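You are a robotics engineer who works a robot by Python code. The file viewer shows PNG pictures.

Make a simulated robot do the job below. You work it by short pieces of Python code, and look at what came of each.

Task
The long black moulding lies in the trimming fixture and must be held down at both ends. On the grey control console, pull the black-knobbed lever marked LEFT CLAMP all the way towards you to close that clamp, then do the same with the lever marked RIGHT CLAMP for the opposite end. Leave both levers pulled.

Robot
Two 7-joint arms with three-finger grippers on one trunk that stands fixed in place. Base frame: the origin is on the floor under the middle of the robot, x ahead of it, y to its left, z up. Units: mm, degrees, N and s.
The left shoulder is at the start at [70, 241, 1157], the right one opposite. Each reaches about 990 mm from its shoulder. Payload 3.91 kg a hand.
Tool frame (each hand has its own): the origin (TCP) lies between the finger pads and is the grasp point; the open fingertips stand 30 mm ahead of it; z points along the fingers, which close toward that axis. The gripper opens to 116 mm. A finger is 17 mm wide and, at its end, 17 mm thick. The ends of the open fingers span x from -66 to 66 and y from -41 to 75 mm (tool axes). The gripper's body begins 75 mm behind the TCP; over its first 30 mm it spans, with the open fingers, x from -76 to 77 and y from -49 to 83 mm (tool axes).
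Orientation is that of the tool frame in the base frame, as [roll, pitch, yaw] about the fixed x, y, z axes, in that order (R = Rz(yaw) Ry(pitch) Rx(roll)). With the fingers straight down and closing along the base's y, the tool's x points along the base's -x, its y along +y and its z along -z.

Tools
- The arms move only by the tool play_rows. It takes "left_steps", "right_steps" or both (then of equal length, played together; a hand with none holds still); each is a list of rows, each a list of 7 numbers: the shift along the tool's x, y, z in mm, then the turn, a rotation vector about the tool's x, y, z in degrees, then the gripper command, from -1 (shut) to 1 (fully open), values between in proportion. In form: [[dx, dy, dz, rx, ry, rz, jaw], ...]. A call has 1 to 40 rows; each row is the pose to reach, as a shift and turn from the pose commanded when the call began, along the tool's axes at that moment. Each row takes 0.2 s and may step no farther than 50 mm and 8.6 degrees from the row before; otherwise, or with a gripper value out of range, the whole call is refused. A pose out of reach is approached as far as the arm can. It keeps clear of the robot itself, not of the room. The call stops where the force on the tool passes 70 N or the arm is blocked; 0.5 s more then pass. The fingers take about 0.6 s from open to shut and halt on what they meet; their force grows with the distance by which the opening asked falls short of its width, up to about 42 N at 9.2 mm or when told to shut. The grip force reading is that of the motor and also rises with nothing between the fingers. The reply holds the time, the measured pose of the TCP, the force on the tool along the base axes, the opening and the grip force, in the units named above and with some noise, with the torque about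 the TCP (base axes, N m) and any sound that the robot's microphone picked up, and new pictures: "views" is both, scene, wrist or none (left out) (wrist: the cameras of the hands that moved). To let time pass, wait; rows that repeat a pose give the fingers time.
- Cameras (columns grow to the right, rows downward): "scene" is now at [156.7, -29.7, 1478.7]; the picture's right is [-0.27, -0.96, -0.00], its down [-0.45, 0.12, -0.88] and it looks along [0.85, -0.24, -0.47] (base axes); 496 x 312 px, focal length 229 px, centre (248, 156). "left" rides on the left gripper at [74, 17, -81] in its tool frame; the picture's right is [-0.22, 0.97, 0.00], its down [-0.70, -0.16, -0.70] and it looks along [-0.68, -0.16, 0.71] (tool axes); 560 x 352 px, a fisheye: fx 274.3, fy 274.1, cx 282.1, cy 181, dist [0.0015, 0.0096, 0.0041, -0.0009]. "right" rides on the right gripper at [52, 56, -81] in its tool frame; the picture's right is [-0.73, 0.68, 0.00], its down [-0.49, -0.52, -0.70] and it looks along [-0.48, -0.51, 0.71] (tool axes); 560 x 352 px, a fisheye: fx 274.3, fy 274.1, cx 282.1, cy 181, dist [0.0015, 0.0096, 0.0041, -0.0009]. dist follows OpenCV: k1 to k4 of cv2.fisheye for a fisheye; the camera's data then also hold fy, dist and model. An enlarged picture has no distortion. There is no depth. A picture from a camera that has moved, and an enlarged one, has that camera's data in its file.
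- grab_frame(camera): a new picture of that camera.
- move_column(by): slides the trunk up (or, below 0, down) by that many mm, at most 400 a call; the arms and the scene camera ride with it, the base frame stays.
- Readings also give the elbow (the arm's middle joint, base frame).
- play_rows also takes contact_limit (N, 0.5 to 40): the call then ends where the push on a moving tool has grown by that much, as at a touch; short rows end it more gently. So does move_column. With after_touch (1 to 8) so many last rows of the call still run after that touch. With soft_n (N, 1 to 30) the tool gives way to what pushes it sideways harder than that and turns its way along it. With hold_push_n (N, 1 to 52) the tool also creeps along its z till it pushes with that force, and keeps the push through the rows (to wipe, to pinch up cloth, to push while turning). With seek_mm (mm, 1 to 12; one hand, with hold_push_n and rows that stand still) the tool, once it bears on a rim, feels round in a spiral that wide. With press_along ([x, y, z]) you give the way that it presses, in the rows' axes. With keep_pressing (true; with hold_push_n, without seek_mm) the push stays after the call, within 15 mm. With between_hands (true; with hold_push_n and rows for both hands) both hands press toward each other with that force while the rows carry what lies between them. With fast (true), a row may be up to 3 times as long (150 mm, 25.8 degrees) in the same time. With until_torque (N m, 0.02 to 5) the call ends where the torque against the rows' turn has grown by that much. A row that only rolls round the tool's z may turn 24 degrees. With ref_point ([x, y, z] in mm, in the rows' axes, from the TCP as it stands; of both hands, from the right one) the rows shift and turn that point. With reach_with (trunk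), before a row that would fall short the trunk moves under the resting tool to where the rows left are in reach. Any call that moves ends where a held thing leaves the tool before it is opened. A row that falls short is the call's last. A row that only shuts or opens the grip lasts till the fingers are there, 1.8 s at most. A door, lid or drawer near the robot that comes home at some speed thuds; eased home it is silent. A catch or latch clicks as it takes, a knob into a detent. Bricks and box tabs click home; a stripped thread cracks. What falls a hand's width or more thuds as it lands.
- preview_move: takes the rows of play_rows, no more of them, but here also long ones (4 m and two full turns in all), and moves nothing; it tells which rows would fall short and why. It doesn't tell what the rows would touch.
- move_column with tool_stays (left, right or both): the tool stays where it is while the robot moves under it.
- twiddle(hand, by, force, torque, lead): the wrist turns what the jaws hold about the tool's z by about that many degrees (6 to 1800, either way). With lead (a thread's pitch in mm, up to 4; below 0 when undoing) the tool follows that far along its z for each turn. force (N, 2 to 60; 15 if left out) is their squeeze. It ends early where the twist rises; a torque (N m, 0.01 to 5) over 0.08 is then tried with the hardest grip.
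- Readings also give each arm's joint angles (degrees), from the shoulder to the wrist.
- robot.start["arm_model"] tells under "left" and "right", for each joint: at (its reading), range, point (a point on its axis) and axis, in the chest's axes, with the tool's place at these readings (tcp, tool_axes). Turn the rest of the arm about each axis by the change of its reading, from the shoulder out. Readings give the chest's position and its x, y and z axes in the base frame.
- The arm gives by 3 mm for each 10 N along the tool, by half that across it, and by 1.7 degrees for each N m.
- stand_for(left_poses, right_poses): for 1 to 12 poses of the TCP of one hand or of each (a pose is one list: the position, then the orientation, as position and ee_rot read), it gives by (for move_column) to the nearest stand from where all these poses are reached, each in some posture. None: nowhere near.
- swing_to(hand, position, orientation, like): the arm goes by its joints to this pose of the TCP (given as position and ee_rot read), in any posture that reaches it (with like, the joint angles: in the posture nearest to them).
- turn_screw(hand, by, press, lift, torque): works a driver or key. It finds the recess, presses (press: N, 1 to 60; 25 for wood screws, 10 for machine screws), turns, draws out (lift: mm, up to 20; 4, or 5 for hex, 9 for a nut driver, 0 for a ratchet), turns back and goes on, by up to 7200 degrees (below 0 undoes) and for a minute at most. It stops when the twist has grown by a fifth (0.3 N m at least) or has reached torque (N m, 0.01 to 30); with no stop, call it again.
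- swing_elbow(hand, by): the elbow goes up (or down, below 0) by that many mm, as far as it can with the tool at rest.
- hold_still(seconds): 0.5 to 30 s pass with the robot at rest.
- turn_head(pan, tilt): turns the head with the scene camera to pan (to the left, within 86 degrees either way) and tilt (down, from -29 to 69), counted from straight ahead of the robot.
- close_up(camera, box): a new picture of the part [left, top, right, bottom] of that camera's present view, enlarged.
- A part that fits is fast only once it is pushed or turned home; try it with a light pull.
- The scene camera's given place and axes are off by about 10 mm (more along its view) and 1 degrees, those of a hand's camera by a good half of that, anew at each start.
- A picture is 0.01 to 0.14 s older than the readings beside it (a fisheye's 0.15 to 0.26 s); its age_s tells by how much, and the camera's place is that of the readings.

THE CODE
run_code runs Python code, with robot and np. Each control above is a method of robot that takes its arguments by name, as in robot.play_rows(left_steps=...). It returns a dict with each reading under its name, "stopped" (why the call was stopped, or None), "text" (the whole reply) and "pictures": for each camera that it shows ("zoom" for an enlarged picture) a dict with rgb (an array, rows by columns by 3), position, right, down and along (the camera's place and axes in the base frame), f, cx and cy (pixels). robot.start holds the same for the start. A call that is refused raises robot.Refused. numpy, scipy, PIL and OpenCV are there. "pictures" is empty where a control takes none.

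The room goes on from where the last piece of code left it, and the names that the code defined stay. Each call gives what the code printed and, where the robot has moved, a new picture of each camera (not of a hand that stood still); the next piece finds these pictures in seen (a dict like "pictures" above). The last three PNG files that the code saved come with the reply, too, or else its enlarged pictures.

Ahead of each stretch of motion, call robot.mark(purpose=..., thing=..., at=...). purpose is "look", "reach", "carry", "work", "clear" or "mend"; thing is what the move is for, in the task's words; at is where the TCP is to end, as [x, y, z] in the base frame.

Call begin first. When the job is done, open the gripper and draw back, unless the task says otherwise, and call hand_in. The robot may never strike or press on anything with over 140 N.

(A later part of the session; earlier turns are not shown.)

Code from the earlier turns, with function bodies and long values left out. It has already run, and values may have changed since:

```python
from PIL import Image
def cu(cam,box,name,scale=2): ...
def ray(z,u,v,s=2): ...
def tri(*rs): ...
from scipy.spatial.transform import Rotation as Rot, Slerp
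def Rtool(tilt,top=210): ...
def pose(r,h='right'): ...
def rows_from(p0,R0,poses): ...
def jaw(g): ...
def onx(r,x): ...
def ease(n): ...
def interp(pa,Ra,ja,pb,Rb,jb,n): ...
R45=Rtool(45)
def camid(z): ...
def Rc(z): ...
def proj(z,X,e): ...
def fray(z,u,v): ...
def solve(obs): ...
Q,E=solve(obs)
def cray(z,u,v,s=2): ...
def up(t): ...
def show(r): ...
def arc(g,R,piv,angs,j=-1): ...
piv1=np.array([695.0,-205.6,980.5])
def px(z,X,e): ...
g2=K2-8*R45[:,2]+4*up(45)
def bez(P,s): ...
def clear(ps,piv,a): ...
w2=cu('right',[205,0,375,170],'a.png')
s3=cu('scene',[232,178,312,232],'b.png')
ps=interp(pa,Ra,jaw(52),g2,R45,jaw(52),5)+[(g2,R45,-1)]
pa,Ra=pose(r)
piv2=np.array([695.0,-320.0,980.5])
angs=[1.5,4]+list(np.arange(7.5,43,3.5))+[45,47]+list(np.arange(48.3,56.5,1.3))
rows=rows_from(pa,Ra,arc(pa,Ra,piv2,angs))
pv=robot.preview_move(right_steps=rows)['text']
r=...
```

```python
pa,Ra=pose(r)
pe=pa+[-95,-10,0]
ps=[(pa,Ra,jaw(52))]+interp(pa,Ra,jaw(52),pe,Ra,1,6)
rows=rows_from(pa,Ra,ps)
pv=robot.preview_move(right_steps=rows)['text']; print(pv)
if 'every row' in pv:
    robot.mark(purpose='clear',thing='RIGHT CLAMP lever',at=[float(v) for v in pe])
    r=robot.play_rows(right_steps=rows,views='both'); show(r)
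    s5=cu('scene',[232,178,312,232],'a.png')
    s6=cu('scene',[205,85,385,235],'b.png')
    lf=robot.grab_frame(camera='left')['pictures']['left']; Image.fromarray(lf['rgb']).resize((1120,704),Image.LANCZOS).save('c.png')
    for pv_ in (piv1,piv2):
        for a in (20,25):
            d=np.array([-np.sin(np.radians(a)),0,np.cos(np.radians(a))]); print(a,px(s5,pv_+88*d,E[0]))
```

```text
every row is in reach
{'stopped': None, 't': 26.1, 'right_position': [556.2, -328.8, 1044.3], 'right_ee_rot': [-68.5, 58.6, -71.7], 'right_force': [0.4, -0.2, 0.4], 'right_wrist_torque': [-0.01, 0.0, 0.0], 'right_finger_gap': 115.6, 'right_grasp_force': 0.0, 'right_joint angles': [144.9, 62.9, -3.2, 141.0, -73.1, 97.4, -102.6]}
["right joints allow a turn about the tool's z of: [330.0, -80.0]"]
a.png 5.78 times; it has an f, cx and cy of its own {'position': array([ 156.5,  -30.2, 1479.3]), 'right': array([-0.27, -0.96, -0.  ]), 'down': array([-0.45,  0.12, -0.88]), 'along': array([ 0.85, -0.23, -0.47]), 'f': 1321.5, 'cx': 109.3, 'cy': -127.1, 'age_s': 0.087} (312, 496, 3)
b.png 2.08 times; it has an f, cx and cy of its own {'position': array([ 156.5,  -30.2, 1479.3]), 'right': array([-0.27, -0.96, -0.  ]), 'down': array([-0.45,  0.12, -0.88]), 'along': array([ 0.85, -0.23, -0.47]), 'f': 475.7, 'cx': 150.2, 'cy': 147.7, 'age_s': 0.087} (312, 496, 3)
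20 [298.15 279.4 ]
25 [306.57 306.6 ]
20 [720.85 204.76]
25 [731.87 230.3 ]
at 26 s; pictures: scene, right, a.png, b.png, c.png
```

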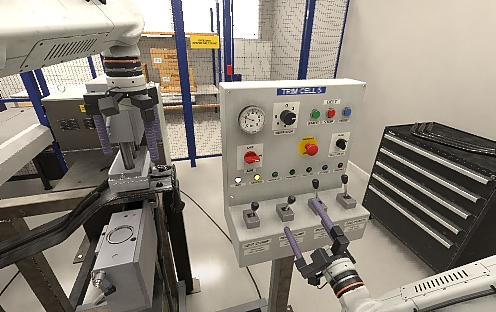

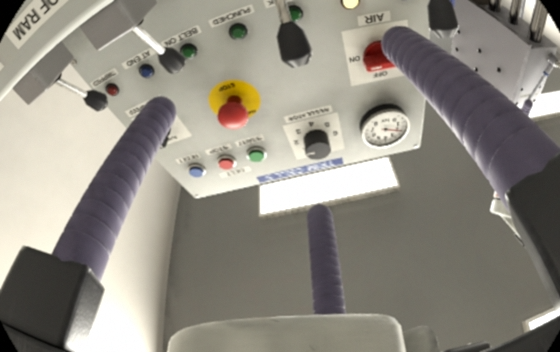

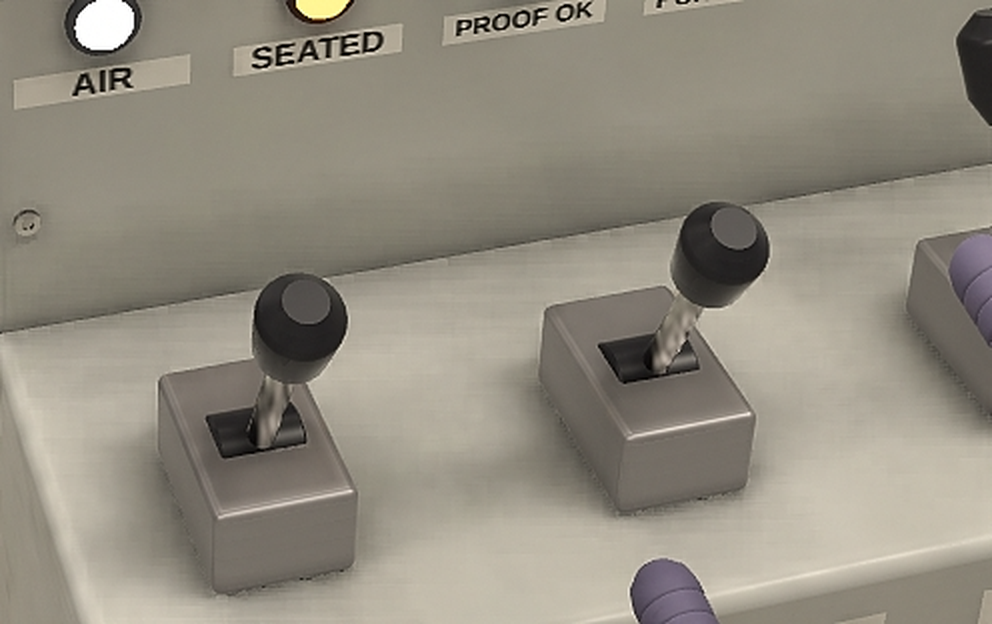

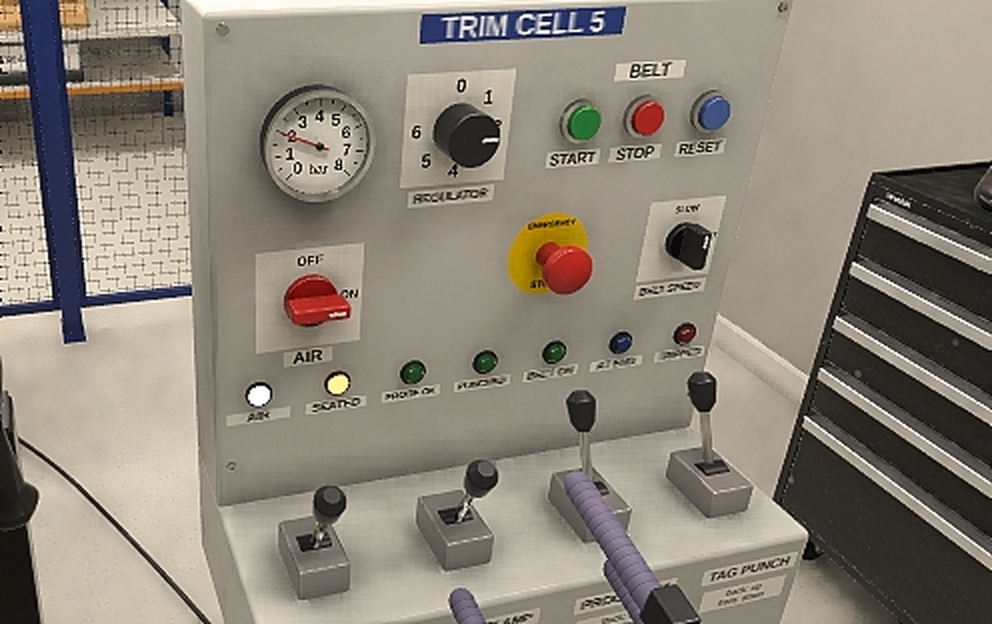

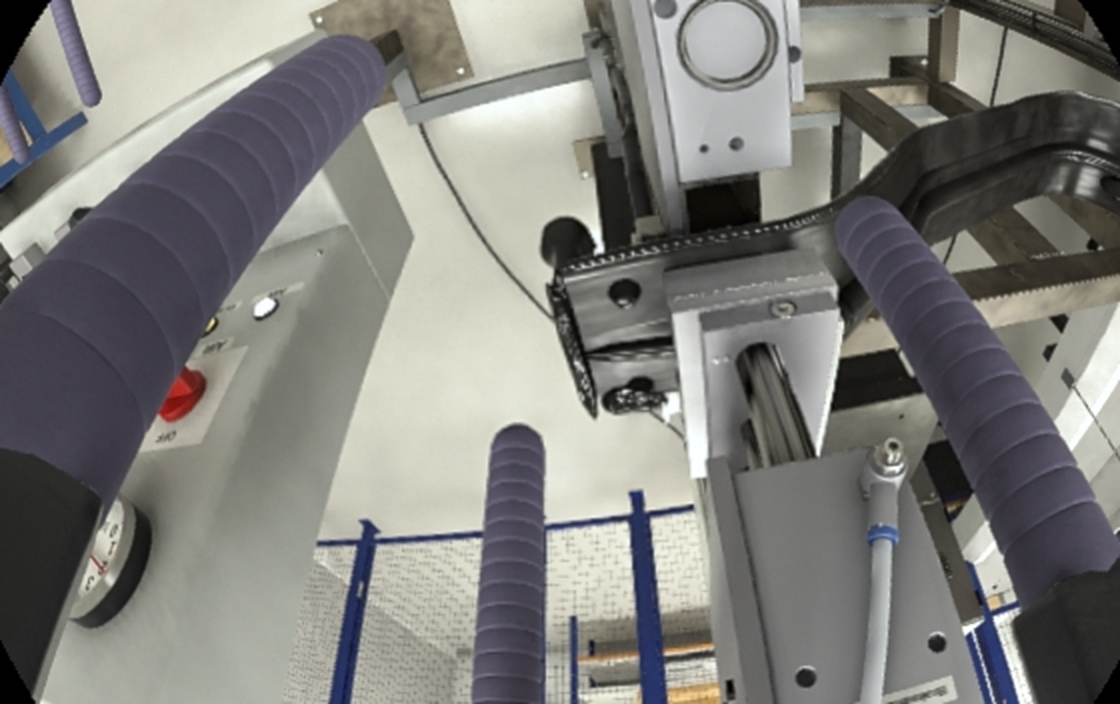

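```python
robot.mark(purpose='look',thing='left clamp on the moulding',at=[float(v) for v in r['right_position']])
rh=robot.turn_head(pan=40,tilt=24)
Image.fromarray(rh['pictures']['scene']['rgb']).resize((992,624),Image.LANCZOS).save('a.png')
s7=cu('scene',[90,70,290,200],'b.png')
```

```text
b.png 2.40 times; it has an f, cx and cy of its own {'position': array([ 136.7,   65.9, 1486.1]), 'right': array([ 0.64, -0.77, -0.  ]), 'down': array([-0.32, -0.26, -0.91]), 'along': array([ 0.7 ,  0.59, -0.41]), 'f': 548.9, 'cx': 387.2, 'cy': 206.4, 'age_s': 0.094} (312, 496, 3)
at 28 s; pictures: scene, a.png, b.png
```

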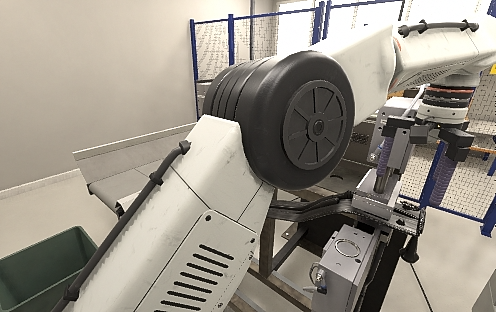

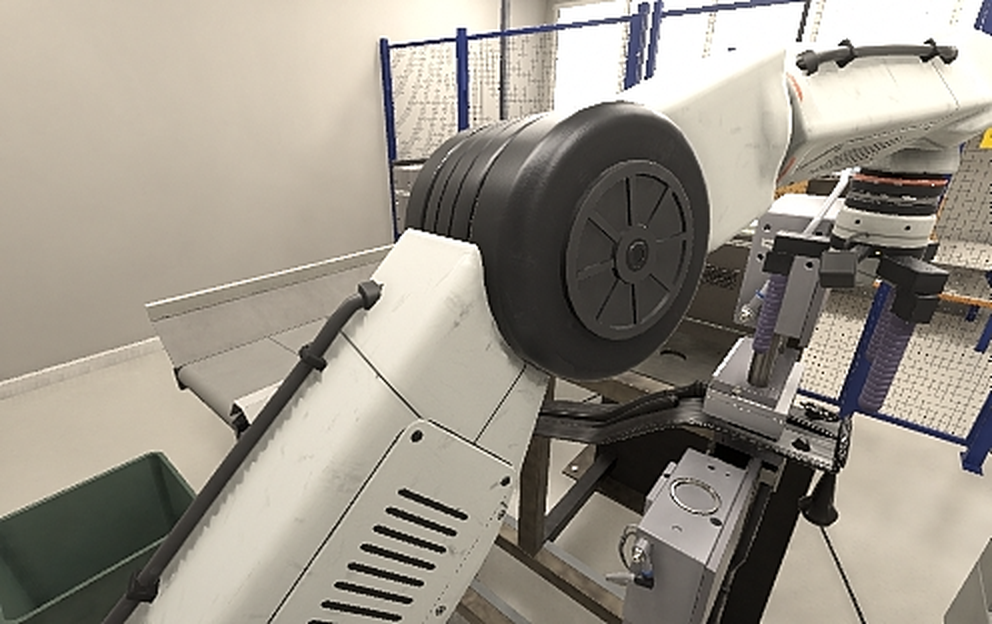

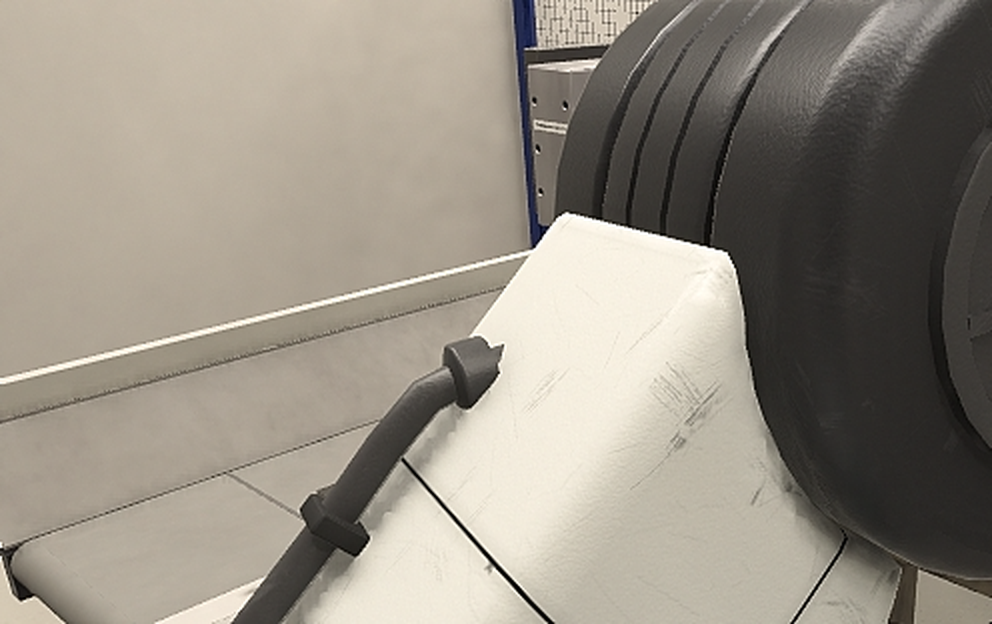

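Request:
hand_in()

```text
Handed in.
```

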